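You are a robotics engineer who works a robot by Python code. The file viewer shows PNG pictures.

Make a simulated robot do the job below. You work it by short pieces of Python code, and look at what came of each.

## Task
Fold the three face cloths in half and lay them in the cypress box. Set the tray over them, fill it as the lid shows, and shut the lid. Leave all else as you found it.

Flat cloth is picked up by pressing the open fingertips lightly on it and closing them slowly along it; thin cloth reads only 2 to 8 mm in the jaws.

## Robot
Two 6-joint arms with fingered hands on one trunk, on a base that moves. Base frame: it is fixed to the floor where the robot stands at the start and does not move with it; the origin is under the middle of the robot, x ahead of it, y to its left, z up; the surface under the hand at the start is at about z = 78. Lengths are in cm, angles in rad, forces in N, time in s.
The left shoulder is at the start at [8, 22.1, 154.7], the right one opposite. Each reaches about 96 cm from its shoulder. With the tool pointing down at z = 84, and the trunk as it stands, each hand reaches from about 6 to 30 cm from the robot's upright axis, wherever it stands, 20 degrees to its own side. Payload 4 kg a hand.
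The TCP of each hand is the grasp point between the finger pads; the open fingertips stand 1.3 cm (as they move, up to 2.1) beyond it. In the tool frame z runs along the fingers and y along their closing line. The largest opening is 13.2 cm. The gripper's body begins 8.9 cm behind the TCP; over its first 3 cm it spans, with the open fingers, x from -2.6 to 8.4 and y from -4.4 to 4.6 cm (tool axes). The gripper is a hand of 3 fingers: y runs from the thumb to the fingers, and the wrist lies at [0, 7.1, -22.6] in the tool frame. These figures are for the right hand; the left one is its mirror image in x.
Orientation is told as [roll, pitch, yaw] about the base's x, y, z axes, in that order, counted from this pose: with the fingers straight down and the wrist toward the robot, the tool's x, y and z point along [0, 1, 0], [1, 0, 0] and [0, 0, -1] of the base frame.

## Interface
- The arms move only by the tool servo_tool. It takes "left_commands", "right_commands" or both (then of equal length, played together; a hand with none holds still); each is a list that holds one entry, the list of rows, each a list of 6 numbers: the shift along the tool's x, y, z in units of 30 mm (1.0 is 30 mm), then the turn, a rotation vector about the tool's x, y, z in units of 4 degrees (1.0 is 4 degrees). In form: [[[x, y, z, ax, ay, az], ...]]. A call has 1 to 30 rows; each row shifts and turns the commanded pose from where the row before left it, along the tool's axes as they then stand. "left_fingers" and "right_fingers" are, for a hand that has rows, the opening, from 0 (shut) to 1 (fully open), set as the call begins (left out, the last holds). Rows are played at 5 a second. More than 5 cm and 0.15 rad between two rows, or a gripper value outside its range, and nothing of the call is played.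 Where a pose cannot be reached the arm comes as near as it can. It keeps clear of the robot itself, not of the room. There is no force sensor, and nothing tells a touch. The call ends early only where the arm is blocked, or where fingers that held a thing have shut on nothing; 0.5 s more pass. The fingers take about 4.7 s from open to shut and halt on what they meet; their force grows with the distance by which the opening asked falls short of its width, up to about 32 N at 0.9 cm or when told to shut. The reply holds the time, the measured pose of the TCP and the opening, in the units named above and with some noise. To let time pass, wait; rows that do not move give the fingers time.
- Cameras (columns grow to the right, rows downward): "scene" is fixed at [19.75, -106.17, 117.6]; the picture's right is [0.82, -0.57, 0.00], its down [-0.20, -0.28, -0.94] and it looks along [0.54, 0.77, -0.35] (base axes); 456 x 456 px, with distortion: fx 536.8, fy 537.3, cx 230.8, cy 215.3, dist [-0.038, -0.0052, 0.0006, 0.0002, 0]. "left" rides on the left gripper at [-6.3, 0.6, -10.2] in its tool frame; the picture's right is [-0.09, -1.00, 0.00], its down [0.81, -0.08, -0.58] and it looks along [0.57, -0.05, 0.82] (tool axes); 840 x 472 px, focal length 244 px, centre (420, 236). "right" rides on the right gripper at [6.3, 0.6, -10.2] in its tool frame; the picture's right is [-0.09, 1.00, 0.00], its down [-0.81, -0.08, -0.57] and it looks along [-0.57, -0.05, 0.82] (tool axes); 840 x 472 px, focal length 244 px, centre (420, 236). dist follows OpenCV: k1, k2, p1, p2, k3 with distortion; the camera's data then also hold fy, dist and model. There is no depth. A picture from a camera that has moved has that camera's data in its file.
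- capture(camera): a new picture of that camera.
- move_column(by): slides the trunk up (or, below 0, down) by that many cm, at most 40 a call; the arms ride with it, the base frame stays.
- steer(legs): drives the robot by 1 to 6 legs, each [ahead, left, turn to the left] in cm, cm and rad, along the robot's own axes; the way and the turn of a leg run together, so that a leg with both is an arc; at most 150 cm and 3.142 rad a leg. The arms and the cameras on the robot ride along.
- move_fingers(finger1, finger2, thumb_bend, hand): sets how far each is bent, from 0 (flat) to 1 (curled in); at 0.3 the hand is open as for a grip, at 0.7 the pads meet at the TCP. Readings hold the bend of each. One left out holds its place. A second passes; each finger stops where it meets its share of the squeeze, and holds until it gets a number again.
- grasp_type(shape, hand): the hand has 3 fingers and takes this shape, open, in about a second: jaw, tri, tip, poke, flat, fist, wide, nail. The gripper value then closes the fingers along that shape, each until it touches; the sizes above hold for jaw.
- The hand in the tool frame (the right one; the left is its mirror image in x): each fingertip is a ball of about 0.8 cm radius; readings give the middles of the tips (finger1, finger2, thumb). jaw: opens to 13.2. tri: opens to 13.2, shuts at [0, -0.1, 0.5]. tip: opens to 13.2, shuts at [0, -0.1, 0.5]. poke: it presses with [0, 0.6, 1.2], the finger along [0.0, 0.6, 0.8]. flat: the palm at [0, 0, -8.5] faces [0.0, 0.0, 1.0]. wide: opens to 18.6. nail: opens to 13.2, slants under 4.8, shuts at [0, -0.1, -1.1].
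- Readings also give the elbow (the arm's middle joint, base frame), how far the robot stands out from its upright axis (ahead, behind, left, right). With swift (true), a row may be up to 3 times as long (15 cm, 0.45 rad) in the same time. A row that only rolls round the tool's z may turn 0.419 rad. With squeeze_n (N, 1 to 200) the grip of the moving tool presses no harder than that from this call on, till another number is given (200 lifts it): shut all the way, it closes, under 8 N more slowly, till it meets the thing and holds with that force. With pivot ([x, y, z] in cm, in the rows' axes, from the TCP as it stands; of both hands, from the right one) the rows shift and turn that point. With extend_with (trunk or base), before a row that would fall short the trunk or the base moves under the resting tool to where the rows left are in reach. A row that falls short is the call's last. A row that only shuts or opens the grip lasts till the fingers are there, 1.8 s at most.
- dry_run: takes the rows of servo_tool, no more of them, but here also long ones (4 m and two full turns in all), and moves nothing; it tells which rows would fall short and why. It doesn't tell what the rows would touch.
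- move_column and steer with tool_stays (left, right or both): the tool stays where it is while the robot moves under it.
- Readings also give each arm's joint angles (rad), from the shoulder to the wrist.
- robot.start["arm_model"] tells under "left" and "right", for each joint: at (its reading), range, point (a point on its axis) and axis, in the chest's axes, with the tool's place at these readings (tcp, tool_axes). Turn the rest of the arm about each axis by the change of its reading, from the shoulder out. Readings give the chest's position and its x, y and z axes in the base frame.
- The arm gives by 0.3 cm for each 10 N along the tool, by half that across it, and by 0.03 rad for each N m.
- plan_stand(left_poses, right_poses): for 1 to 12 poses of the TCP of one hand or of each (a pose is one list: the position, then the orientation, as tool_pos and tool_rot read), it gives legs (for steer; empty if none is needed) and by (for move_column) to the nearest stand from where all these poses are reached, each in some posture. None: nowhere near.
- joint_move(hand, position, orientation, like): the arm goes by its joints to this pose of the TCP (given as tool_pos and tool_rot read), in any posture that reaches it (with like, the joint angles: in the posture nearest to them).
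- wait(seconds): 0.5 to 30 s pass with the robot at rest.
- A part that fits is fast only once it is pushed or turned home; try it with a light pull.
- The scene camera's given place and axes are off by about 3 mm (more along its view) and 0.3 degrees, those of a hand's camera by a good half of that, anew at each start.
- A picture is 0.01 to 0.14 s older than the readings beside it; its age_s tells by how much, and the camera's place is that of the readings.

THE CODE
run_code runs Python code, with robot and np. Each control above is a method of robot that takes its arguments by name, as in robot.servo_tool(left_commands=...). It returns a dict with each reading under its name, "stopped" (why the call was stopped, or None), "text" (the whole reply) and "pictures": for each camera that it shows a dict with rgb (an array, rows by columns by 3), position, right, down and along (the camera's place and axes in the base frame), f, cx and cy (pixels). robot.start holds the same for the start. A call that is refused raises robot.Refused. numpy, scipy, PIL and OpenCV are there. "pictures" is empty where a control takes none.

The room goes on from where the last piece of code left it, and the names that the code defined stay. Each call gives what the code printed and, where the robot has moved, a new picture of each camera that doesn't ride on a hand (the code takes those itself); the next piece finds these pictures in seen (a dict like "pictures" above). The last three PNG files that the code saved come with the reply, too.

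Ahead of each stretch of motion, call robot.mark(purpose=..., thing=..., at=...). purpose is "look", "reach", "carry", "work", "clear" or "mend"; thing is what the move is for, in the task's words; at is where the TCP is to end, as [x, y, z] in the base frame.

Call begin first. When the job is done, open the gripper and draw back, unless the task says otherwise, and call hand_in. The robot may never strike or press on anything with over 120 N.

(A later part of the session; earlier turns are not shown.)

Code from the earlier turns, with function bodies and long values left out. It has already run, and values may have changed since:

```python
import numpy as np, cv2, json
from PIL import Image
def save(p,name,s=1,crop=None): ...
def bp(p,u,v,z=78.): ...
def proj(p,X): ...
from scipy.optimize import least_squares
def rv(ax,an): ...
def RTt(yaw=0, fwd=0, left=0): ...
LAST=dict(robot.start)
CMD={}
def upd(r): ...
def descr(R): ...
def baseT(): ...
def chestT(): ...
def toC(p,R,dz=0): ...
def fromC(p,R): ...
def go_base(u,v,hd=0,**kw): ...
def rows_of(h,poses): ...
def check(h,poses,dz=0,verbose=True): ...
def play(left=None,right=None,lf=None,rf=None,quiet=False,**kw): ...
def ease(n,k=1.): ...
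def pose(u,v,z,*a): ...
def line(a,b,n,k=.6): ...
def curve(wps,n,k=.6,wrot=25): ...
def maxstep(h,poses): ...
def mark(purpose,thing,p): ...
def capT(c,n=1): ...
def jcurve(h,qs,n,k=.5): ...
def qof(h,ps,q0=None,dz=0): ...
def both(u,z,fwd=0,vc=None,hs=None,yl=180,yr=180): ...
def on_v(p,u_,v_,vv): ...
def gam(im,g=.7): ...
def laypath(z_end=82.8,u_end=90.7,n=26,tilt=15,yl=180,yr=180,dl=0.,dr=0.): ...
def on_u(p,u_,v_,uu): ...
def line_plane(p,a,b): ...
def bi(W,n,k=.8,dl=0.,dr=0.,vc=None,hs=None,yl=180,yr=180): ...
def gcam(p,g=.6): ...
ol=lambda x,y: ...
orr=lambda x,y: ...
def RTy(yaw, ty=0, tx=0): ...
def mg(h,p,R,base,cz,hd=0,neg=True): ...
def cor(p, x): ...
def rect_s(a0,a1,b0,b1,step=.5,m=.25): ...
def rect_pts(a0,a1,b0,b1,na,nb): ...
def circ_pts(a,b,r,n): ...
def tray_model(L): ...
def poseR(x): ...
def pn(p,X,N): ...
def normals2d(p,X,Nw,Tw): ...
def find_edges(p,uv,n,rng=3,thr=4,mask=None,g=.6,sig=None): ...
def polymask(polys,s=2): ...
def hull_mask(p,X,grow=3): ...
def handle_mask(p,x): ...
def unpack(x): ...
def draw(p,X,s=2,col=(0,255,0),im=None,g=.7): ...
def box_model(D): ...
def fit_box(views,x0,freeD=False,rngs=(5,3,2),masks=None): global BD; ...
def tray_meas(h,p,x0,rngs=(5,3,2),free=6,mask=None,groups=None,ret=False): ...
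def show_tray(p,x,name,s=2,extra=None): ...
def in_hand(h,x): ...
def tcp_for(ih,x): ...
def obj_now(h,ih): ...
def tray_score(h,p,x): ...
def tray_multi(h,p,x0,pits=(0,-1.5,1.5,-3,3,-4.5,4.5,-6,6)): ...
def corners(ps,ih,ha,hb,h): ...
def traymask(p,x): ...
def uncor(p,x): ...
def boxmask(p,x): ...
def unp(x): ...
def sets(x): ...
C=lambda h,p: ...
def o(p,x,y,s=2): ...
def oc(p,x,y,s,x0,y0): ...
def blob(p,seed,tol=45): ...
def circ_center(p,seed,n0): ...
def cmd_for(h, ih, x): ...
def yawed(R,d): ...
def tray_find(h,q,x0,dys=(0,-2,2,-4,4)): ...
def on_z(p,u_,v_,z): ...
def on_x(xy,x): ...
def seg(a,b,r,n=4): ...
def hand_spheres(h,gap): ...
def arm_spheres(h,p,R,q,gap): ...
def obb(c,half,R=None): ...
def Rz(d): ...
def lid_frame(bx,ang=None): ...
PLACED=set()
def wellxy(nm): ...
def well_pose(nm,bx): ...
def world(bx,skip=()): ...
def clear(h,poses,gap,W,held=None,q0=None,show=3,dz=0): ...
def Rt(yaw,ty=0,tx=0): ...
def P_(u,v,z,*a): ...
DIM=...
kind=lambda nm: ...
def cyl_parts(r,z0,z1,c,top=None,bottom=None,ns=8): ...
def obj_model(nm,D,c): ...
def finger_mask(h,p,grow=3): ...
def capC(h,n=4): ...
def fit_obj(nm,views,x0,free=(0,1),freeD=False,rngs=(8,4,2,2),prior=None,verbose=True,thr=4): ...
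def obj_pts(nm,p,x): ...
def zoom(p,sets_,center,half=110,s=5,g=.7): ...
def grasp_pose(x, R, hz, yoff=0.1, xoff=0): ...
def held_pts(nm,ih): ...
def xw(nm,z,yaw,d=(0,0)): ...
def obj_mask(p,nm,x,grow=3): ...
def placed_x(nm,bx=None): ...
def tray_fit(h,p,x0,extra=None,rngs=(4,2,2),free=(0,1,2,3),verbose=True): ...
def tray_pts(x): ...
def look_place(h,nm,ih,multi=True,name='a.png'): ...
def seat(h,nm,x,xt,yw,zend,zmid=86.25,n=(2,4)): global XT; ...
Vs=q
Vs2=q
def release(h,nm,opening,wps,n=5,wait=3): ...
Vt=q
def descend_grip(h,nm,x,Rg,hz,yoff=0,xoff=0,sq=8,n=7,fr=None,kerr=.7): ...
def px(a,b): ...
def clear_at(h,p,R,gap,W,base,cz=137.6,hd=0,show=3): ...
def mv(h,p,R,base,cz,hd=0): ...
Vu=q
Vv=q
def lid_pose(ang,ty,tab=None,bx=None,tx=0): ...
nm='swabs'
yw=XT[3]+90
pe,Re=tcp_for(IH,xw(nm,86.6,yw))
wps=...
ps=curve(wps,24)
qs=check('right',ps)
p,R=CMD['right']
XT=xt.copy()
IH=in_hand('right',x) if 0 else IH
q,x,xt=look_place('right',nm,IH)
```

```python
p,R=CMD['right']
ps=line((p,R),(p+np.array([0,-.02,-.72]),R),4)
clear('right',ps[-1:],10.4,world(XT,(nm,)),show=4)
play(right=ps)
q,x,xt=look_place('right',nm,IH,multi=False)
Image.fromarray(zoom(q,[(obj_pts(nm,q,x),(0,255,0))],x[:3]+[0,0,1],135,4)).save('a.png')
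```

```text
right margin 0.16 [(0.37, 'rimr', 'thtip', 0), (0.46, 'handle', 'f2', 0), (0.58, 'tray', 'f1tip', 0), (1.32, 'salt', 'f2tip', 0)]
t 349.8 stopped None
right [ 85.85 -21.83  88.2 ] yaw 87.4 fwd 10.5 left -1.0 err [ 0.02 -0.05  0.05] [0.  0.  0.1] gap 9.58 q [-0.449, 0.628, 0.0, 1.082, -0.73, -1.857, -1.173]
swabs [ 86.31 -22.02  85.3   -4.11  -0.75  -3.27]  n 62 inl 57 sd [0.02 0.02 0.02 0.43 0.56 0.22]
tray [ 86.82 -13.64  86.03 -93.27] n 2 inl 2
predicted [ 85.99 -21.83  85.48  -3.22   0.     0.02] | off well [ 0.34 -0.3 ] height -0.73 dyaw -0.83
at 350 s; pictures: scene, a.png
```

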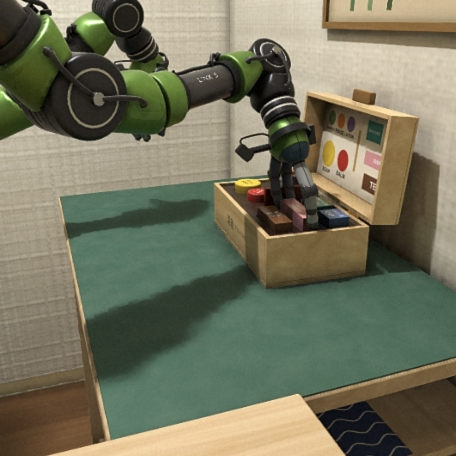

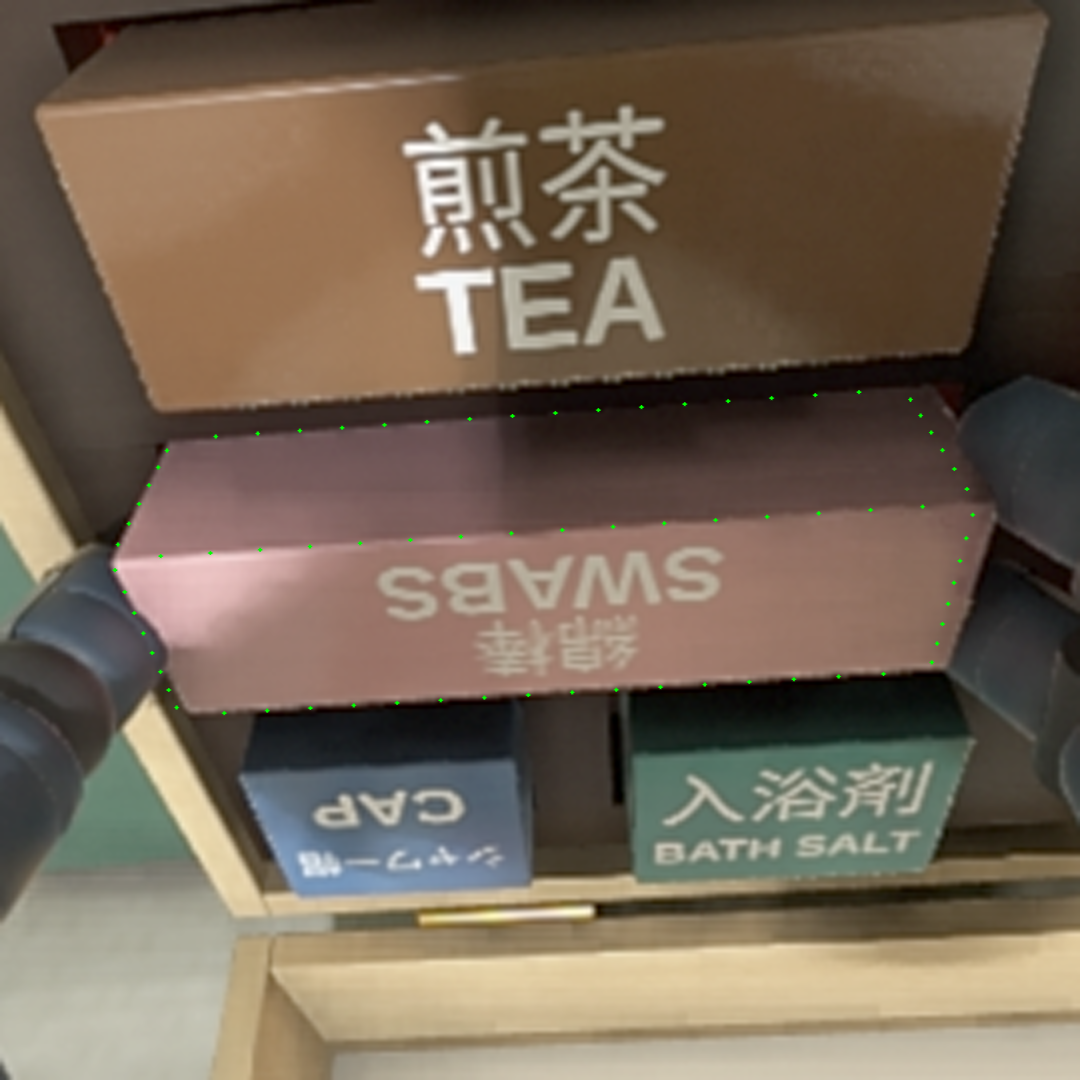

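```python
PLACED.add('swabs');p,R=CMD['right']
up=[(p+[0,0,1.8],R),(p+[-.3,-.1,4.2],yawed(R,4))]
release('right','swabs',0.79,up,5)
q=capC('right');Vx=q;save(q,'a.png',1.5)
x=fit_obj('swabs',[q],placed_x('swabs'),free=(0,1,2,3,4,5),prior=[.3,.3,.5,3,4,4],rngs=(4,3,2,2))
S=capT('scene',6);save(S,'b.png',5,crop=(280,75,430,175)) if 0 else None
H,Rl=lid_frame(XT)
cs=np.array([H+Rl@[a,b,z] for a in (-17.75,-20.1) for b in (-3,3) for z in (1.8,3.6)])
cl=np.array([H+Rl@[a,b,z] for a in (-17.75,-.15) for b in (-15.6,15.6) for z in (0,5.4)])
Image.fromarray(zoom(S,[(cs,(0,255,0)),(cl,(0,255,255))],H+Rl@[-17,0,2.7],70,7)).save('b.png')
```

```text
t 352.6 stopped None
right [ 85.52 -21.92  92.35] yaw 91.2 fwd 10.5 left -0.3 err [-0.02 -0.04  0.  ] [ 0.  0. -0.] gap 10.42 q [-0.449, 0.613, 0.0, 1.23, -0.761, -1.913, -1.318]
swabs [ 85.61 -21.79  84.83  -1.59   3.58   7.49]  n 73 inl 51 sd [0.02 0.02 0.03 0.53 0.85 0.26]
at 353 s; pictures: scene, a.png, b.png
```

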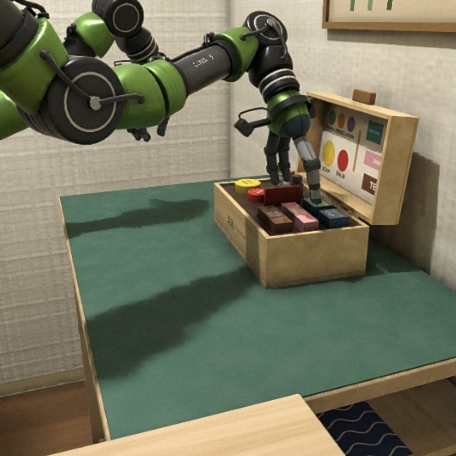

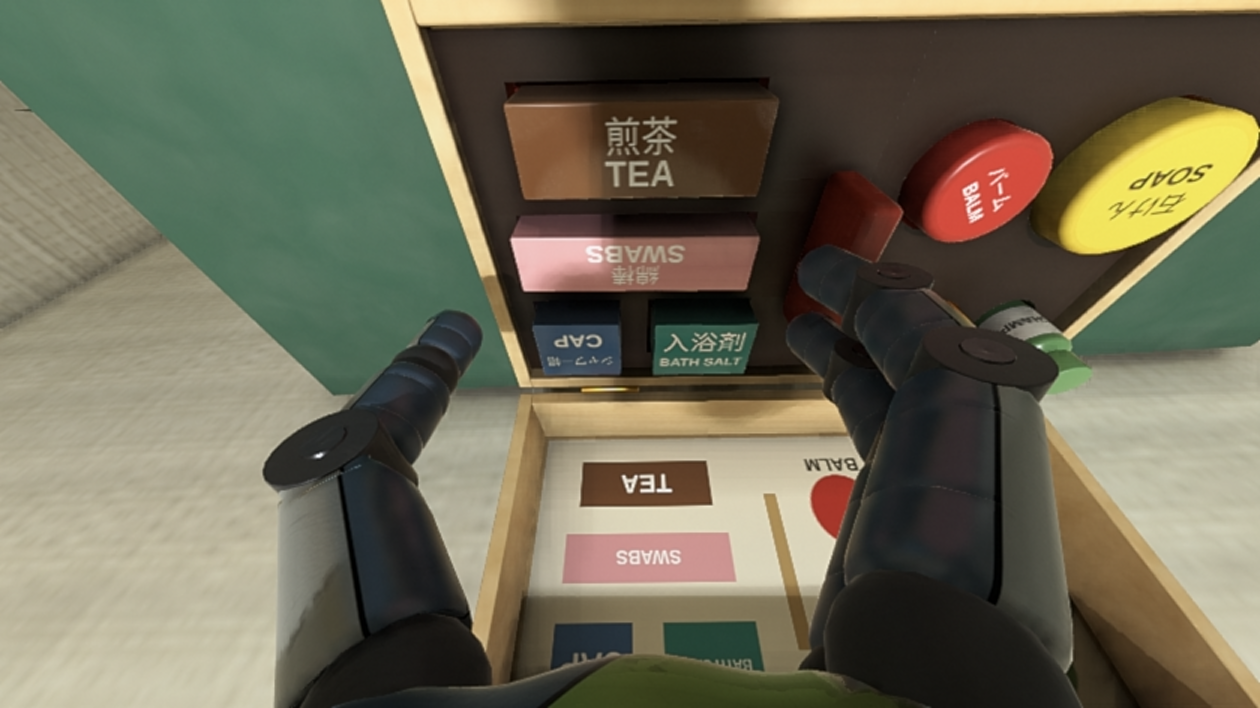

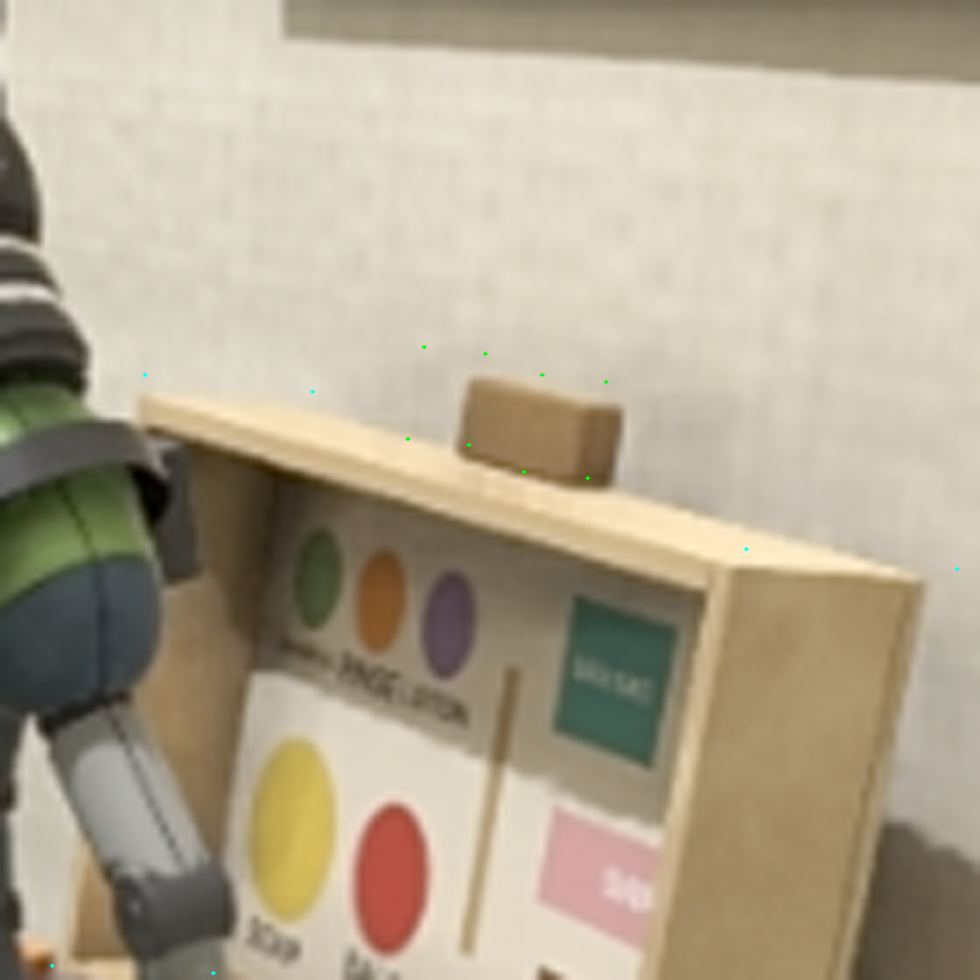

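```python
def W2():
    W=world(XT);W['frame']=obb((106,-30,135),(1.3,40,19));return W
wps=[CMD['right'],(np.array([85.3,-20.5,99.]),Rt(112,3,8)),(np.array([90,-17,108.5]),Rt(150,8,3))]
ps=curve(wps,15);print(maxstep('right',ps))
ok=clear('right',ps,np.maximum(10.4-np.arange(15)*.5,4.2),W2(),show=4)
mark('reach','lid',lid_pose(97,8)[0])
play(right=ps,rf=0.33)
q=capC('right');Vy=q
H,Rl=lid_frame(XT)
im=np.array(Image.fromarray(gam(q['rgb']) if 0 else q['rgb'].astype(np.uint8)).resize((1680,944),Image.BICUBIC))
for P_l,c in ((cs,(0,255,0)),(cl,(0,255,255))):
    for uv in proj(q,P_l): cv2.circle(im,(int(uv[0]*2+.5),int(uv[1]*2+.5)),2,c,-1)
Image.fromarray(im).save('a.png')
```

```text
(np.float64(1.49), np.float64(0.089))
right margin 0.11 [(2.38, 'handle', 'f1tip', 0), (3.92, 'swabs', 'f1tip', 0), (4.01, 'tea', 'f1tip', 0), (4.93, 'cap', 'thtip', 0)]
t 356.1 stopped None
right [ 90.   -17.03 108.45] yaw 149.7 fwd 8.1 left -1.5 err [ 0.   -0.03 -0.05] [-0.1  0.3 -0.3] gap 4.37 q [-0.48, 0.77, 0.0, 1.417, -0.653, -1.607, -2.344]
at 356 s; pictures: scene, a.png
```

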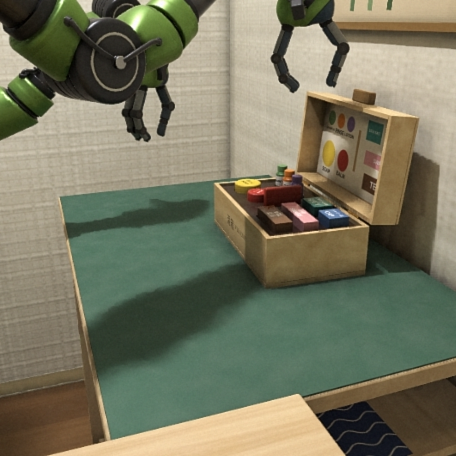

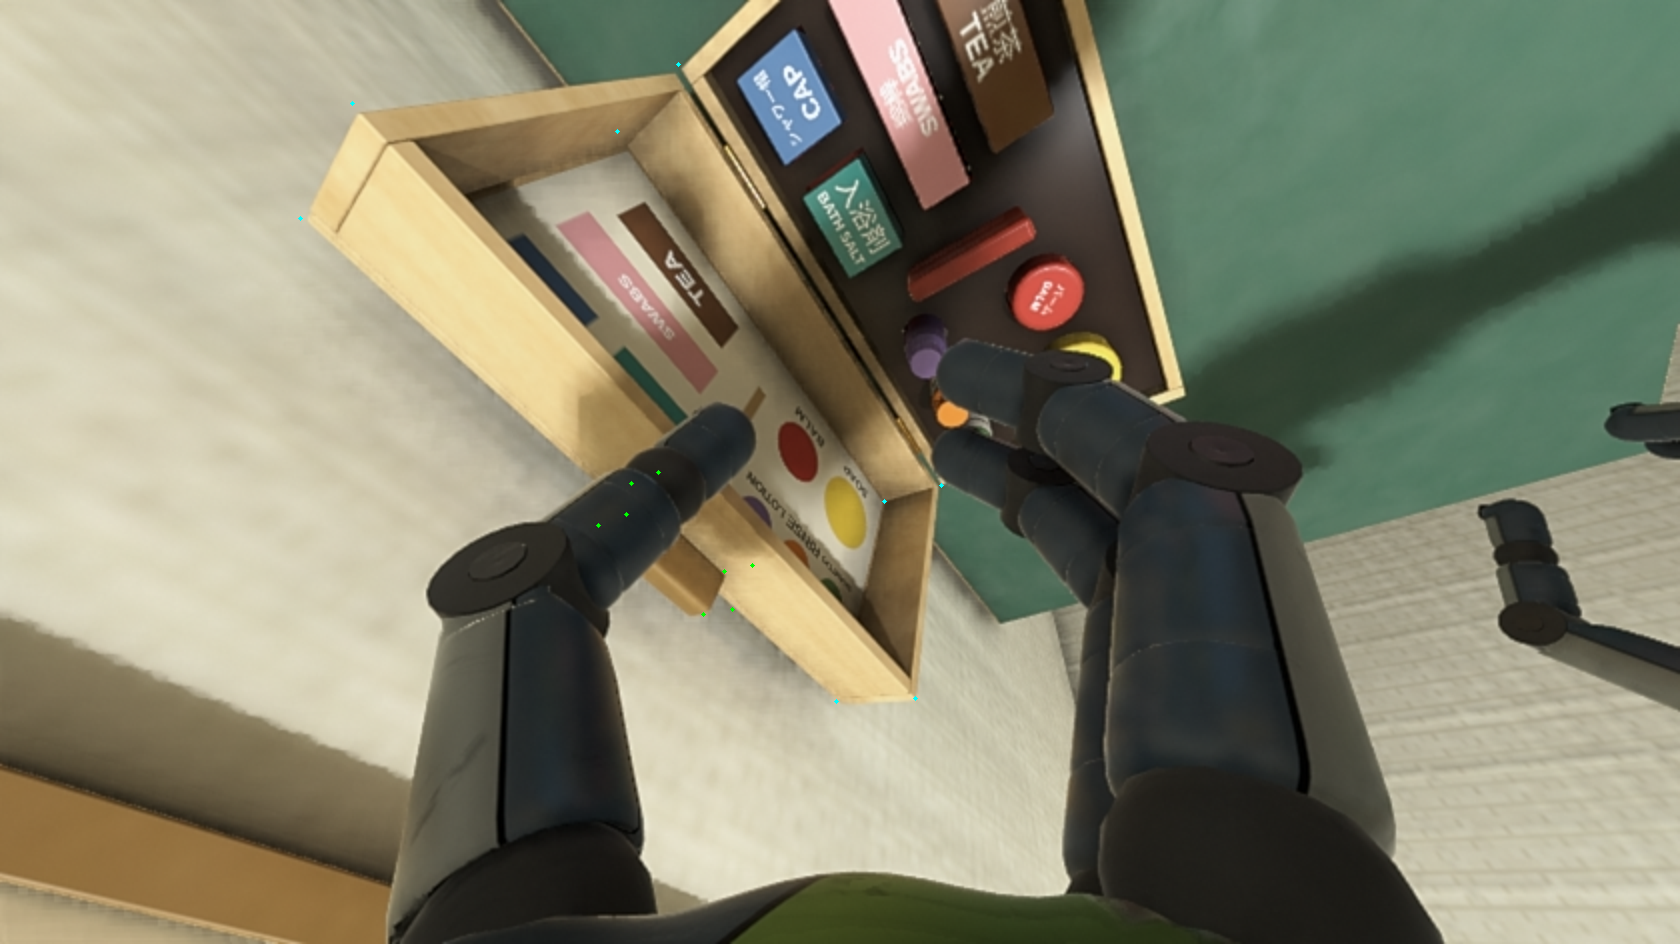

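```python
c0=np.ravel(proj(S,H+Rl@[-17,0,2.7]))
def sp(a,b): return np.array([int(c0[0]-70)+(a+.5)/7-.5,int(c0[1]-70)+(b+.5)/7-.5])
def hp(a,b): return np.array([(a+.5)/2-.5,(b+.5)/2-.5])
def model(y):
    ang,L,Dp,Ht,t0,t1,tr,tw,du,dv,sx,sy=y
    bx=XT.copy();bx[0]+=du;bx[1]+=dv;H_,R_=lid_frame(bx,ang);f=lambda a,b,z:H_+R_@[a,b,z]
    ob=[(Vy,f(-Dp,-L,0),hp(359,114)),(Vy,f(-Dp,-L,Ht),hp(309,221)),(Vy,f(-Dp,L,0),hp(914,698)),(Vy,f(-Dp,L,Ht),hp(839,700)),(Vy,f(-.15,-L,0),hp(677,74)),(Vy,f(-.15,L,0),hp(937,484)),
        (Vy,f(-Dp,tw,t0),hp(724,572)),(Vy,f(-Dp-tr,tw,t0),hp(706,612)),(Vy,f(-Dp-tr,tw,t1),hp(690,615)),
        (S,f(-Dp,L,0),sp(140,397)),(S,f(-Dp,-L,0),sp(722,566)),(S,f(-Dp,-L,Ht),sp(921,582)),
        (S,f(-Dp-tr,tw,t0),sp(472,379)),(S,f(-Dp-tr,-tw,t0),sp(590,405)),(S,f(-Dp-tr,-tw,t1),sp(623,405)),(S,f(-Dp,-tw,t0),sp(578,486)),(S,f(-Dp,tw,t0),sp(459,455)),(S,f(-Dp,-tw,t1),sp(611,488))]
    r=[np.ravel(proj(v,X))+(np.array([sx,sy]) if v is S else 0)-uv for v,X,uv in ob]
    return np.concatenate(r+[[du/.1,dv/.1]])
s=least_squares(model,[97,15.5,17.7,5.4,3.5,4.7,2,3,0,0,0,0]);print(s.x.round(2));print(s.fun.round(1))
# seating: top outline only
def top_fit(nm,views):
    D=DIM[kind(nm)];x=placed_x(nm)
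    om=obj_model
    def om2(n_,D_,c):
        P,T_,N=om(n_,D_,c);k=P[:,2]>D_[-1]-.45;return P[k],T_[k],N[k]
    globals()['obj_model']=om2
    try: x=fit_obj(nm,views,x,free=(0,1,2,4,5) if kind(nm) in('bottle','soap','balm') else (0,1,2,3,4,5),prior=[.15,.15,.5,2,4,4],rngs=(3,2,2))
    finally: globals()['obj_model']=om
    return x
for k in ('swabs','tea','cap','salt','balm','soap'): top_fit(k,[Vx,Vy])
```

```text
[96.32 15.31 17.81  5.01  3.57  4.55  2.12  2.97  0.17 -0.03 -2.04  1.17]
[ 0.6  0.1 -0.5 -0.3 -0.2 -0.4  0.2  0.6  1.4 -0.6  0.7 -0.5  0.1  0.4 -0.5 -0.1  0.1 -0.1 -0.4 -0.8  0.8 -0.6  0.4 -0.7 -0.1 -0.4  0.1 -0.1  0.3  0.4 -0.5
  0.8 -0.3  0.5 -0.3  0.9  1.7 -0.3]
swabs [ 86.19 -21.88  84.78  -3.98  -0.01  -1.47]  n 93 inl 69 sd [0.03 0.01 0.02 0.24 0.46 0.51]
tea [ 81.94 -21.55  84.96  -4.42  -3.36  -6.68]  n 73 inl 38 sd [0.05 0.02 0.03 0.21 0.82 1.03]
cap [ 91.09 -25.12  84.87  -3.57  -0.76  -3.97]  n 86 inl 69 sd [0.03 0.04 0.02 0.36 0.85 0.5 ]
salt [ 91.37 -18.67  84.75  -3.47   0.91  -0.12]  n 92 inl 81 sd [0.03 0.03 0.02 0.34 0.59 0.43]
balm [84.13 -8.65 84.74 -3.27  2.57 -0.42]  n 45 inl 42 sd [0.04 0.05 0.04 1.19 1.03]
soap [84.56 -2.46 84.73 -3.27  0.98 -1.12]  n 24 inl 23 sd [0.03 0.07 0.05 1.42 0.67]
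at 356 s; pictures: none, as the robot has not moved
```

```python
S_,n_=hand_spheres('right',1.6);print([(k,s.round(2).tolist()) for k,s in zip(n_,S_)])
print(LAST['right_fingertips'],LAST['right_bend'])
# wall check: draw wall-plane lines in pictures
def draw(p,Ls,s=2):
    im=np.array(Image.fromarray(p['rgb'].astype(np.uint8)).resize((p['rgb'].shape[1]*s,p['rgb'].shape[0]*s),Image.BICUBIC))
    for P_l,c in Ls:
        for uv in proj(p,P_l):
            if np.all(np.abs(uv)<3000): cv2.circle(im,(int(uv[0]*s+.5),int(uv[1]*s+.5)),2,c,-1)
    return im
# picture frame lower edges seen in Vy, and in the scene picture
for a,b in ((0,766),(390,886),(0,872),(200,940)):
    d=bp(Vy,*hp(a,b),0.)-Vy['position'];d/=np.linalg.norm(d);d*=np.sign(d[0]);print((a,b),[(Vy['position']+d*(u_-Vy['position'][0])/d[0]).round(1).tolist() for u_ in (104,105,106,107,108)])
Image.fromarray(cv2.resize(S['rgb'][0:70,310:456].astype(np.uint8),None,fx=8,fy=8,interpolation=cv2.INTER_CUBIC)).save('a.png')
print(Vy['position'])
```

```text
[('f1tip', [1.2, 1.6, 0.45, 0.82]), ('f1tip', [1.2, 2.12, -0.03, 0.82]), ('f1', [1.2, 2.65, -0.5, 0.82]), ('f1', [1.2, 3.17, -0.98, 0.82]), ('f1', [1.2, 3.17, -0.98, 0.95]), ('f1', [1.2, 3.58, -2.1, 0.95]), ('f1', [1.2, 3.98, -3.21, 0.95]), ('f1', [1.2, 4.39, -4.33, 0.95]), ('f1', [1.2, 4.39, -4.33, 1.1]), ('f1', [1.2, 3.93, -5.95, 1.1]), ('f1', [1.2, 3.46, -7.58, 1.1]), ('f1', [1.2, 3.0, -9.2, 1.1]), ('f2tip', [-1.2, 1.6, 0.45, 0.82]), ('f2tip', [-1.2, 2.12, -0.03, 0.82]), ('f2', [-1.2, 2.65, -0.5, 0.82]), ('f2', [-1.2, 3.17, -0.98, 0.82]), ('f2', [-1.2, 3.17, -0.98, 0.95]), ('f2', [-1.2, 3.58, -2.1, 0.95]), ('f2', [-1.2, 3.98, -3.21, 0.95]), ('f2', [-1.2, 4.39, -4.33, 0.95]), ('f2', [-1.2, 4.39, -4.33, 1.1]), ('f2', [-1.2, 3.93, -5.95, 1.1]), ('f2', [-1.2, 3.46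, -7.58, 1.1]), ('f2', [-1.2, 3.0, -9.2, 1.1]), ('thtip', [0.0, -1.7, 0.45, 0.88]), ('thtip', [0.0, -2.22, -0.03, 0.88]), ('th', [0.0, -2.74, -0.5, 0.88]), ('th', [0.0, -3.26, -0.98, 0.88]), ('th', [0.0, -3.26, -0.98, 0.95]), ('th', [0.0, -3.74, -2.1, 0.95]), ('th', [0.0, -4.21, -3.21, 0.95]), ('th', [0.0, -4.69, -4.33, 0.95]), ('th', [0.0, -4.69, -4.33, 1.1]), ('th', [0.0, -4.13, -5.95, 1.1]), ('th', [0.0, -3.56, -7.58, 1.1]), ('th', [0.0, -3.0, -9.2, 1.1]), ('palm', [0.0, 1.2, -12.0, 3.5]), ('palm', [0.0, -1.2, -12.0, 3.5]), ('sidebox', [-3.6, 0.0, -12.0, 1.6]), ('cam', [7.0, 0.6, -11.0, 2.1]), ('cam', [4.5, 0.6, -11.5, 1.2]), ('flange', [0.0, 1.3, -15.7, 3.7]), ('flange', [0.0, 3.15, -17.9, 3.7]), ('flange', [0.0, 5.0, -20.1, 3.7])]
[[1.17, 2.93, 0.47], [-1.1, 3.01, 0.48], [-0.09, -3.1, 0.42]] [0.57, 0.57, 0.57]
(0, 766) [[104.0, -23.1, 116.5], [105.0, -23.2, 116.4], [106.0, -23.3, 116.3], [107.0, -23.3, 116.2], [108.0, -23.4, 116.2]]
(390, 886) [[104.0, -15.8, 116.5], [105.0, -15.4, 116.4], [106.0, -15.1, 116.3], [107.0, -14.8, 116.2], [108.0, -14.5, 116.2]]
(0, 872) [[104.0, -21.8, 117.7], [105.0, -21.8, 117.7], [106.0, -21.8, 117.7], [107.0, -21.8, 117.7], [108.0, -21.8, 117.7]]
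(200, 940) [[104.0, -18.4, 118.0], [105.0, -18.3, 118.0], [106.0, -18.1, 118.0], [107.0, -17.9, 118.0], [108.0, -17.7, 118.0]]
[ 85.1235168  -21.8516984  118.07481816]
at 356 s; pictures: a.png
```

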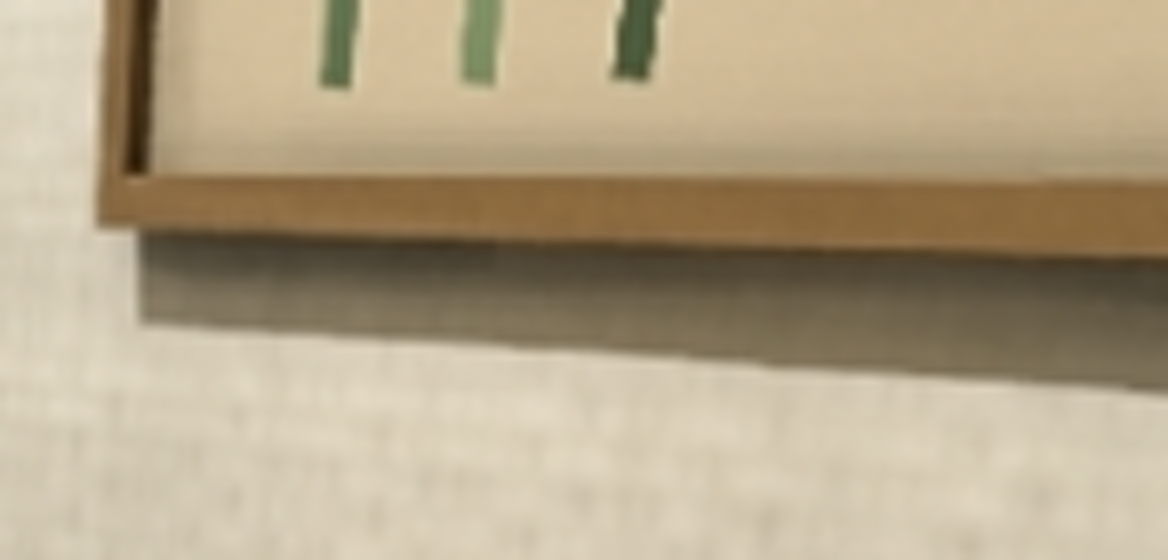

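```python
Image.fromarray(cv2.resize(gam(Vv['rgb'][0:140,150:400].astype(np.uint8),.7),None,fx=5,fy=5,interpolation=cv2.INTER_CUBIC)).save('a.png')
for a,b in ((295,25),(400,97),(485,155)):
    print([np.round(bp(Vv,a/1.5,b/1.5,z),1).tolist() for z in (0,7)])
LP=s.x.copy();BX=XT.copy();BX[0]+=.1
def lidW(ang,bx=None):
    bx=BX if bx is None else bx;H_,R_=lid_frame(bx,ang);W={k:v for k,v in world(bx).items() if not k.startswith('lid')}
    W['frame']=obb((106.5,-30,135.3),(1.3,40,19))
    W['lid']=obb(H_+R_@[-8.95,0,2.5],(8.85,15.35,2.5),R_);W['tab']=obb(H_+R_@[-18.85,0,4.06],(1.06,3,.5),R_);return W
def dists(p,R,gap,W,keys=None):
    S_,n_=hand_spheres('right',gap);S_=np.hstack([S_[:,:3]@R.T+p,S_[:,3:]]);S_=np.vstack([S_,np.append(p+R@[0,7.1,-22.6],5.5)]);n_=np.array(list(n_)+['wrist']);out={}
    th=np.char.startswith(n_,'th')
    for k,(c,hf,Rb) in W.items():
        if keys and k not in keys: continue
        d=np.abs((S_[:,:3]-c)@Rb)-hf;dist=np.linalg.norm(np.maximum(d,0),axis=1)+np.minimum(d.max(1),0)-S_[:,3]
        if k=='tab': out['tab_th']=round(dist[th].min(),2);out['tab_f']=round(dist[~th].min(),2)
        else: out[k]=round(dist.min(),2)
    return out
def thumb_at(ang,r,hh,R,gap,bv=0):
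    H_,R_=lid_frame(BX,ang);return H_+R_@[-r,bv,hh]-R@[0,-(gap/2+.9),.45]
for yw_ in (177,160,145):
  for fwd in (15,20,25):
    for gap in (1.5,2.2,3.0):
        R=yawed(rv([0,1,0],-np.radians(fwd))@RTt(yw_+3.25),-3.25);p=thumb_at(96.5,19.8,5.5,R,gap,-1. if yw_<170 else 0)
        print(yw_,fwd,gap,descr(R),{k:float(v) for k,v in dists(p,R,gap,lidW(96.5),('wall','frame','lid','tab')).items()},mg('right',p,R,baseT()[:2],137.6))
```

```text
[[107.1, -114.2, 0.0], [104.9, -109.8, 7.0]]
[[106.6, -92.2, 0.0], [104.4, -89.3, 7.0]]
[[106.0, -71.1, 0.0], [103.9, -69.6, 7.0]]
177 15 1.5 yaw 177.0 fwd 15.0 left -0.9 {'wall': 0.68, 'frame': 1.8, 'lid': 0.01, 'tab_th': 0.06, 'tab_f': 0.21}  0.38/6
177 15 2.2 yaw 177.0 fwd 15.0 left -0.9 {'wall': 0.84, 'frame': 2.1, 'lid': -0.25, 'tab_th': 0.06, 'tab_f': 0.86}  0.38/6
177 15 3.0 yaw 177.0 fwd 15.0 left -0.9 {'wall': 1.03, 'frame': 2.36, 'lid': -0.54, 'tab_th': 0.06, 'tab_f': 1.61}  0.38/6
177 20 1.5 yaw 177.0 fwd 20.0 left -1.2 {'wall': 1.16, 'frame': 2.42, 'lid': -0.25, 'tab_th': 0.06, 'tab_f': 0.1}  0.41/6
177 20 2.2 yaw 177.0 fwd 20.0 left -1.2 {'wall': 1.32, 'frame': 2.67, 'lid': -0.56, 'tab_th': 0.06, 'tab_f': 0.73}  0.41/6
177 20 3.0 yaw 177.0 fwd 20.0 left -1.2 {'wall': 1.51, 'frame': 2.96, 'lid': -0.92, 'tab_th': 0.06, 'tab_f': 1.44}  0.41/6
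177 25 1.5 yaw 177.0 fwd 25.0 left -1.5 {'wall': 1.64, 'frame': 3.04, 'lid': -0.49, 'tab_th': 0.06, 'tab_f': -0.04}  0.45/6
177 25 2.2 yaw 177.0 fwd 25.0 left -1.5 {'wall': 1.72, 'frame': 3.31, 'lid': -0.86, 'tab_th': 0.06, 'tab_f': 0.56}  0.45/6
177 25 3.0 yaw 177.0 fwd 25.0 left -1.5 {'wall': 1.77, 'frame': 3.5, 'lid': -1.28, 'tab_th': 0.06, 'tab_f': 1.29}  0.45/6
160 15 1.5 yaw 159.4 fwd 15.0 left -0.9 {'wall': 0.91, 'frame': 1.84, 'lid': -0.07, 'tab_th': 0.06, 'tab_f': -0.23}  0.73/6
160 15 2.2 yaw 159.4 fwd 15.0 left -0.9 {'wall': 1.07, 'frame': 2.15, 'lid': -0.32, 'tab_th': 0.06, 'tab_f': 0.39}  0.73/6
160 15 3.0 yaw 159.4 fwd 15.0 left -0.9 {'wall': 1.24, 'frame': 2.47, 'lid': -0.6, 'tab_th': 0.06, 'tab_f': 1.11}  0.73/6
160 20 1.5 yaw 159.0 fwd 20.0 left -1.2 {'wall': 1.38, 'frame': 2.56, 'lid': -0.34, 'tab_th': 0.06, 'tab_f': -0.33}  0.76/6
160 20 2.2 yaw 159.0 fwd 20.0 left -1.2 {'wall': 1.54, 'frame': 2.8, 'lid': -0.64, 'tab_th': 0.06, 'tab_f': 0.27}  0.76/6
160 20 3.0 yaw 159.0 fwd 20.0 left -1.2 {'wall': 1.72, 'frame': 3.08, 'lid': -0.98, 'tab_th': 0.06, 'tab_f': 0.96}  0.76/6
160 25 1.5 yaw 158.4 fwd 25.0 left -1.5 {'wall': 1.83, 'frame': 3.19, 'lid': -0.6, 'tab_th': 0.06, 'tab_f': -0.44}  0.81/6
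160 25 2.2 yaw 158.4 fwd 25.0 left -1.5 {'wall': 1.87, 'frame': 3.44, 'lid': -0.95, 'tab_th': 0.06, 'tab_f': 0.13}  0.81/6
160 25 3.0 yaw 158.4 fwd 25.0 left -1.5 {'wall': 1.91, 'frame': 3.63, 'lid': -1.35, 'tab_th': 0.06, 'tab_f': 0.79}  0.81/6
145 15 1.5 yaw 144.1 fwd 15.0 left -0.9 {'wall': 1.26, 'frame': 1.78, 'lid': -0.05, 'tab_th': 0.06, 'tab_f': -0.81}  0.63/3
145 15 2.2 yaw 144.1 fwd 15.0 left -0.9 {'wall': 1.4, 'frame': 2.06, 'lid': -0.27, 'tab_th': 0.06, 'tab_f': -0.26}  0.65/3
145 15 3.0 yaw 144.1 fwd 15.0 left -0.9 {'wall': 1.56, 'frame': 2.38, 'lid': -0.52, 'tab_th': 0.06, 'tab_f': 0.37}  0.67/3
145 20 1.5 yaw 143.4 fwd 20.0 left -1.2 {'wall': 1.73, 'frame': 2.77, 'lid': -0.32, 'tab_th': 0.06, 'tab_f': -0.89}  0.77/3
145 20 2.2 yaw 143.4 fwd 20.0 left -1.2 {'wall': 1.87, 'frame': 2.98, 'lid': -0.58, 'tab_th': 0.06, 'tab_f': -0.36}  0.78/3
145 20 3.0 yaw 143.4 fwd 20.0 left -1.2 {'wall': 1.91, 'frame': 3.23, 'lid': -0.89, 'tab_th': 0.06, 'tab_f': 0.25}  0.79/3
145 25 1.5 yaw 142.4 fwd 25.0 left -1.5 {'wall': 2.0, 'frame': 3.41, 'lid': -0.57, 'tab_th': 0.06, 'tab_f': -0.98}  0.85/5
145 25 2.2 yaw 142.4 fwd 25.0 left -1.5 {'wall': 2.04, 'frame': 3.63, 'lid': -0.88, 'tab_th': 0.06, 'tab_f': -0.47}  0.85/5
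145 25 3.0 yaw 142.4 fwd 25.0 left -1.5 {'wall': 2.08, 'frame': 3.83, 'lid': -1.24, 'tab_th': 0.06, 'tab_f': 0.11}  0.84/5
at 356 s; pictures: a.png
```

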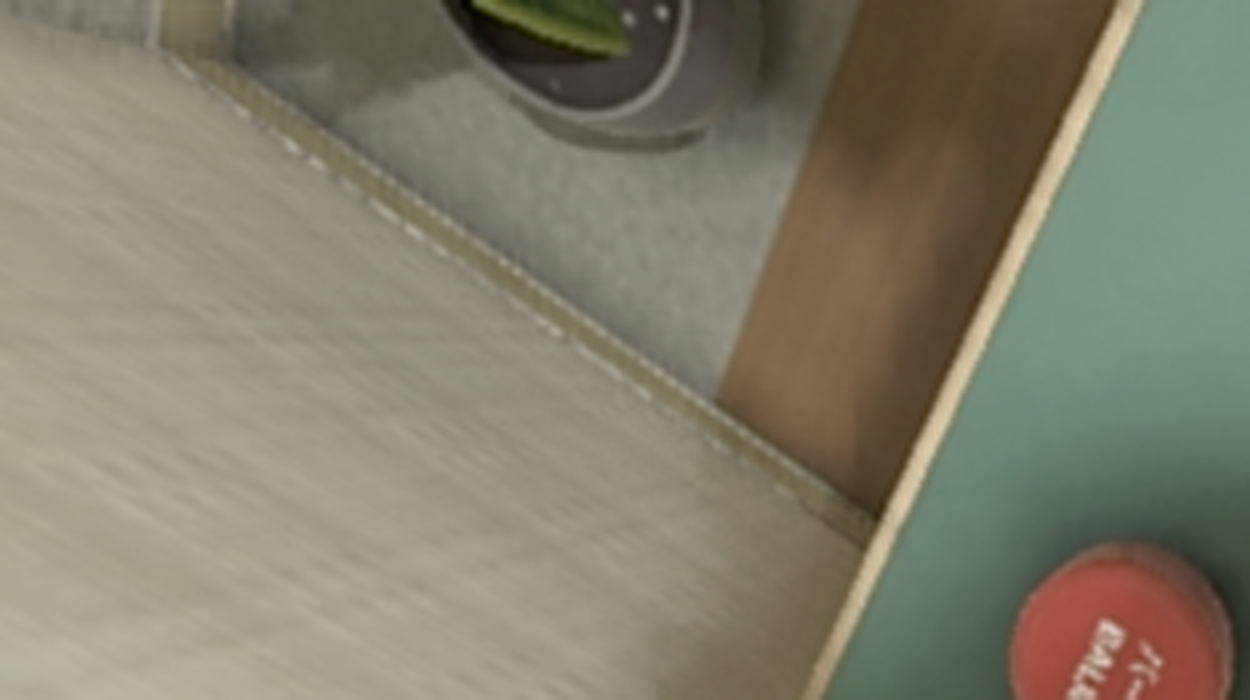

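```python
for a,b in ((225,62),(550,288),(875,518)): print(np.round(bp(Vv,150+a/5-.4,b/5-.4,0),1))
def wall_img(p,u_,vr,zr,s=5):
    V,Z=np.meshgrid(np.arange(vr[1],vr[0],-1/s),np.arange(zr[1],zr[0],-1/s));X=np.stack([np.full(V.size,u_),V.ravel(),Z.ravel()],1)
    uv=proj(p,X).reshape(V.shape+(2,)).astype(np.float32);g=p['rgb'].astype(np.float32).mean(2)
    im=cv2.remap(g,uv[...,0],uv[...,1],cv2.INTER_LINEAR);ok=(uv[...,0]>2)&(uv[...,0]<837)&(uv[...,1]>2)&(uv[...,1]<469)&(((X-p['position'])@p['along']).reshape(V.shape)>1)
    ok&=cv2.remap(p['mask'].astype(np.uint8),uv[...,0],uv[...,1],cv2.INTER_NEAREST)==0
    return im,ok
def hpf(im): l=np.log(np.maximum(im,1));return np.clip(cv2.GaussianBlur(l,(0,0),1.2)-cv2.GaussianBlur(l,(0,0),5),-.02,.02)
VS=dict(Vs=Vs,Vs2=Vs2,Vt=Vt,Vy=Vy,Vv=Vv,Vu=Vu,Vx=Vx)
for a,b,vr,zr in (('Vs','Vs2',(-55,-32),(84,100)),('Vs','Vt',(-55,-32),(84,100)),('Vy','Vu',(-55,-34),(90,110)),('Vy','Vv',(-55,-34),(90,110)),('Vy','Vt',(-55,-34),(86,104)),('Vx','Vv',(-55,-38),(86,104))):
    out=[]
    for u_ in np.arange(104.5,109.1,.25):
        i1,o1=wall_img(VS[a],u_,vr,zr);i2,o2=wall_img(VS[b],u_,vr,zr);ok=cv2.erode((o1&o2).astype(np.uint8),np.ones((13,13)))>0
        out.append(np.corrcoef(hpf(i1)[ok],hpf(i2)[ok])[0,1] if ok.sum()>200 else np.nan)
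    out=np.array(out);print(a,b,ok.sum(),'best',104.5+.25*np.nanargmax(np.nan_to_num(out)),out.round(2))
```

```text
[ 106.2 -115.     0. ]
[105.9 -94.8   0. ]
[105.7 -70.8   0. ]
Vs Vs2 447 best 106.0 [-0.02  0.08  0.17  0.23  0.28  0.35  0.38  0.35  0.33  0.31  0.27  0.22  0.23  0.17  0.08  0.04  0.03  0.05  0.04]
Vs Vt 226 best 106.25 [-0.26 -0.16 -0.09  0.    0.09  0.19  0.23  0.24  0.2   0.14  0.05 -0.02 -0.09 -0.21 -0.34 -0.41 -0.43 -0.39 -0.39]
Vy Vu 551 best 108.0 [  nan   nan   nan   nan   nan   nan   nan   nan   nan   nan -0.09 -0.05  0.04  0.07  0.1   0.06 -0.01 -0.05 -0.1 ]
Vy Vv 166 best 108.0 [ 0.16  0.02 -0.1  -0.09 -0.05 -0.12 -0.2  -0.18 -0.15 -0.02  0.1   0.2   0.31  0.49  0.54   nan   nan   nan   nan]
Vy Vt 15 best 104.5 [nan nan nan nan nan nan nan nan nan nan nan nan nan nan nan nan nan nan nan]
Vx Vv 407 best 106.5 [0.39 0.39 0.46 0.54 0.66 0.72 0.79 0.81 0.81 0.77 0.7  0.62 0.52 0.43 0.41 0.41 0.43 0.38 0.28]
at 356 s; pictures: none, as the robot has not moved
```

```python
_lidW=lidW
def lidW(ang,bx=None):
    W=_lidW(ang,bx);W['wall']=obb((111.3,0,100),(5,100,100));W['frame']=obb((105.6,-30,135.3),(.8,40,19));return W
def RL(ty): return Rt(BX[3]+270,ty,0)
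G0=7.5;KE=('wall','frame','lid','tab')
R0=RL(10);p0=thumb_at(96.5,19.35,5.85,R0,G0)
print(p0.round(2),dists(p0,R0,G0,lidW(96.5),KE),mg('right',p0,R0,baseT()[:2],137.6))
ph_=p0+[-.15,0,2.3]
wps=[CMD['right'],(ph_+[-3,-.3,.9],RL(10)@rv([0,0,1],np.radians(9))),(ph_,R0)]
print(descr(wps[1][1]))
ps=curve(wps,11);print(maxstep('right',ps));check('right',ps)
for i in (0,3,5,7,10): print(dists(*ps[i],min(4.4+.6*(i+1),G0),lidW(96.5),KE))
```

```text
[ 99.19 -14.4  104.9 ] {'wall': np.float64(0.97), 'frame': np.float64(3.01), 'lid': np.float64(0.89), 'tab_th': np.float64(0.41), 'tab_f': np.float64(5.8)}  0.35/6
yaw 167.6 fwd 10.0 left -0.6
(np.float64(1.12), np.float64(0.055))
right n 11 min margin 0.33 max step 0.05 end q [-0.41  0.94  0.    1.03 -0.38 -1.17 -2.68]
{'wall': np.float64(10.57), 'frame': np.float64(9.35), 'lid': np.float64(4.98), 'tab_th': np.float64(7.43), 'tab_f': np.float64(12.67)}
{'wall': np.float64(7.56), 'frame': np.float64(6.42), 'lid': np.float64(3.4), 'tab_th': np.float64(4.24), 'tab_f': np.float64(11.31)}
{'wall': np.float64(5.2), 'frame': np.float64(4.27), 'lid': np.float64(3.45), 'tab_th': np.float64(2.23), 'tab_f': np.float64(9.77)}
{'wall': np.float64(3.11), 'frame': np.float64(2.72), 'lid': np.float64(3.39), 'tab_th': np.float64(1.28), 'tab_f': np.float64(7.96)}
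{'wall': np.float64(1.12), 'frame': np.float64(1.75), 'lid': np.float64(2.77), 'tab_th': np.float64(1.04), 'tab_f': np.float64(6.12)}
at 356 s; pictures: none, as the robot has not moved
```

```python
mark('reach','lid',p0)
play(right=ps,rf=G0/13.2)
q=capC('right');Vz=q
H_,R_=lid_frame(BX,96.5)
cs=np.array([H_+R_@[a,b,z] for a in (-17.8,-19.91) for b in (-3,3) for z in (3.56,4.56)])
cl=np.array([H_+R_@[a,b,z] for a in (-17.8,-.15) for b in (-15.3,15.3) for z in (0,5.0)])
Image.fromarray(draw(q,[(cs,(0,255,0)),(cl,(0,255,255))])).save('a.png')
Image.fromarray(zoom(q,[(cs,(0,255,0))],cs.mean(0),110,4)).save('b.png')
print(LAST['right_fingertips'])
```

```text
t 358.8 stopped None
right [ 99.04 -14.43 107.19] yaw 176.7 fwd 9.8 left -0.7 err [-0.01 -0.03 -0.01] [-0.1  0.2 -0. ] gap 7.51 q [-0.417, 0.934, 0.0, 1.045, -0.384, -1.19, -2.677]
[[1.24, 4.49, 0.54], [-1.21, 4.55, 0.48], [-0.06, -4.7, 0.46]]
at 359 s; pictures: scene, a.png, b.png
```

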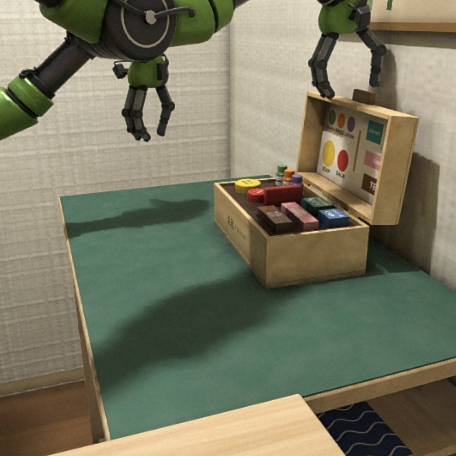

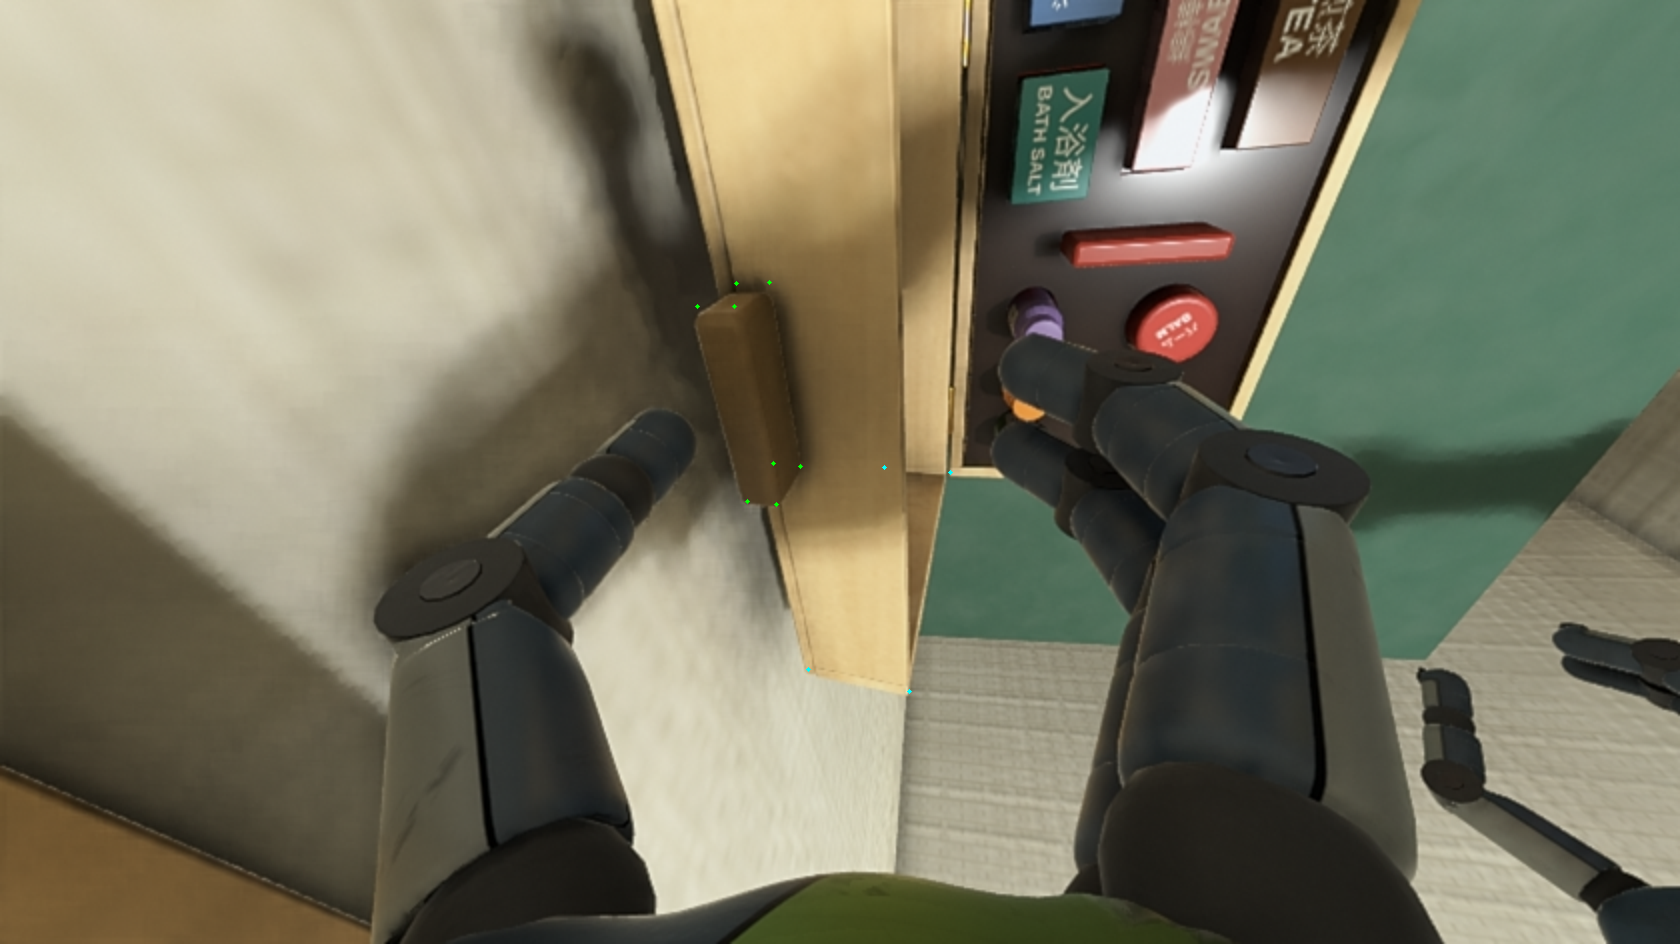

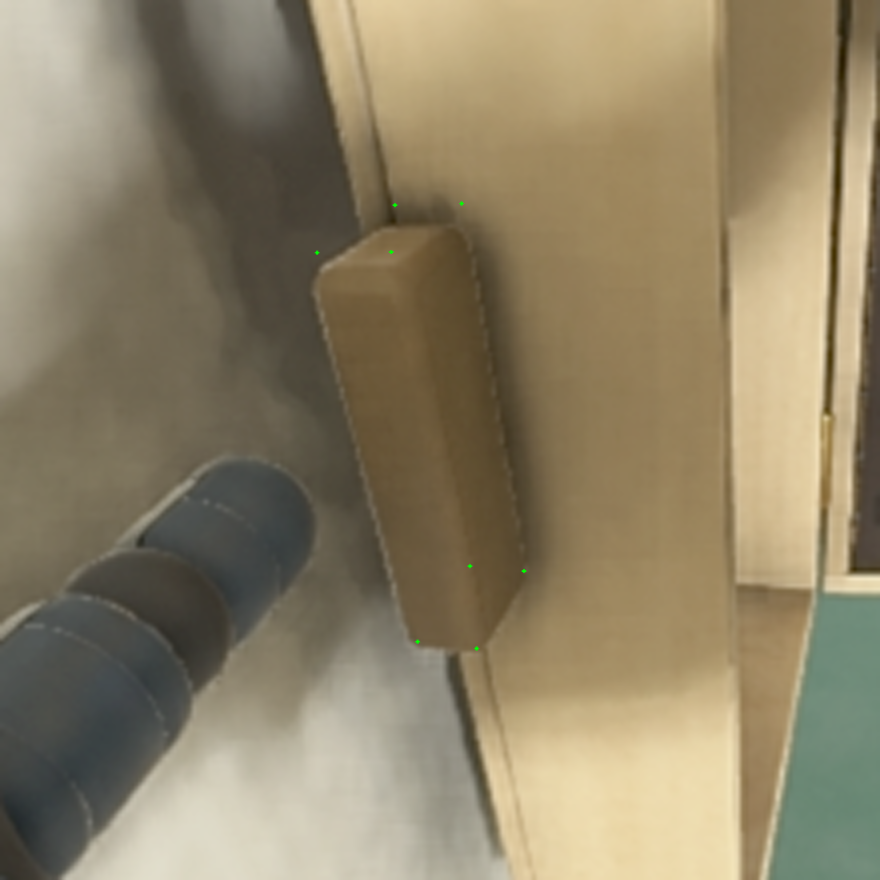

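```python
ps=line(CMD['right'],(p0,R0),4)
arc=[]
for t in ease(7,.6):
    a=96.5+(85-96.5)*t;R=RL(10+(5-10)*t);arc.append((thumb_at(a,19.35,5.85-.4*min(1,2*t),R,G0),R))
check('right',ps+arc);print(maxstep('right',ps+arc))
print(dists(*arc[-1],G0,lidW(85),KE))
play(right=ps,quiet=True)
mark('work','lid',lid_pose(0,78,np.array([-19.0,0,4.05]),BX)[0])
play(right=arc)
q=capC('right')
def show_lid(q,a,name='a.png'):
    H_,R_=lid_frame(BX,a)
    cs=np.array([H_+R_@[a_,b,z] for a_ in (-17.8,-19.85) for b in (-2.9,2.9) for z in (3.5,4.6)])
    cl=np.array([H_+R_@[a_,b,z] for a_ in (-17.8,-.15) for b in (-15.3,15.3) for z in (0,5.0)])
    Image.fromarray(draw(q,[(cs,(0,255,0)),(cl,(0,255,255)),(tray_pts(XT),(255,0,255))])).save(name)
show_lid(q,85);print(LAST['right_fingertips'])
```

```text
right n 11 min margin 0.30 max step 0.04 end q [-0.43  0.87  0.    1.16 -0.35 -1.32 -2.7 ]
(np.float64(0.87), np.float64(0.016))
{'wall': np.float64(4.76), 'frame': np.float64(5.19), 'lid': np.float64(0.73), 'tab_th': np.float64(0.01), 'tab_f': np.float64(6.49)}
t 362.0 stopped None
right [ 94.97 -14.18 106.51] yaw 176.7 fwd 5.0 left -0.2 err [ 0.04 -0.03  0.02] [ 0.1  0.  -0. ] gap 7.32 q [-0.431, 0.869, 0.0, 1.178, -0.346, -1.333, -2.698]
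[[1.24, 4.49, 0.54], [-1.21, 4.55, 0.48], [0.0, -4.51, 0.3]]
at 362 s; pictures: scene, a.png
```

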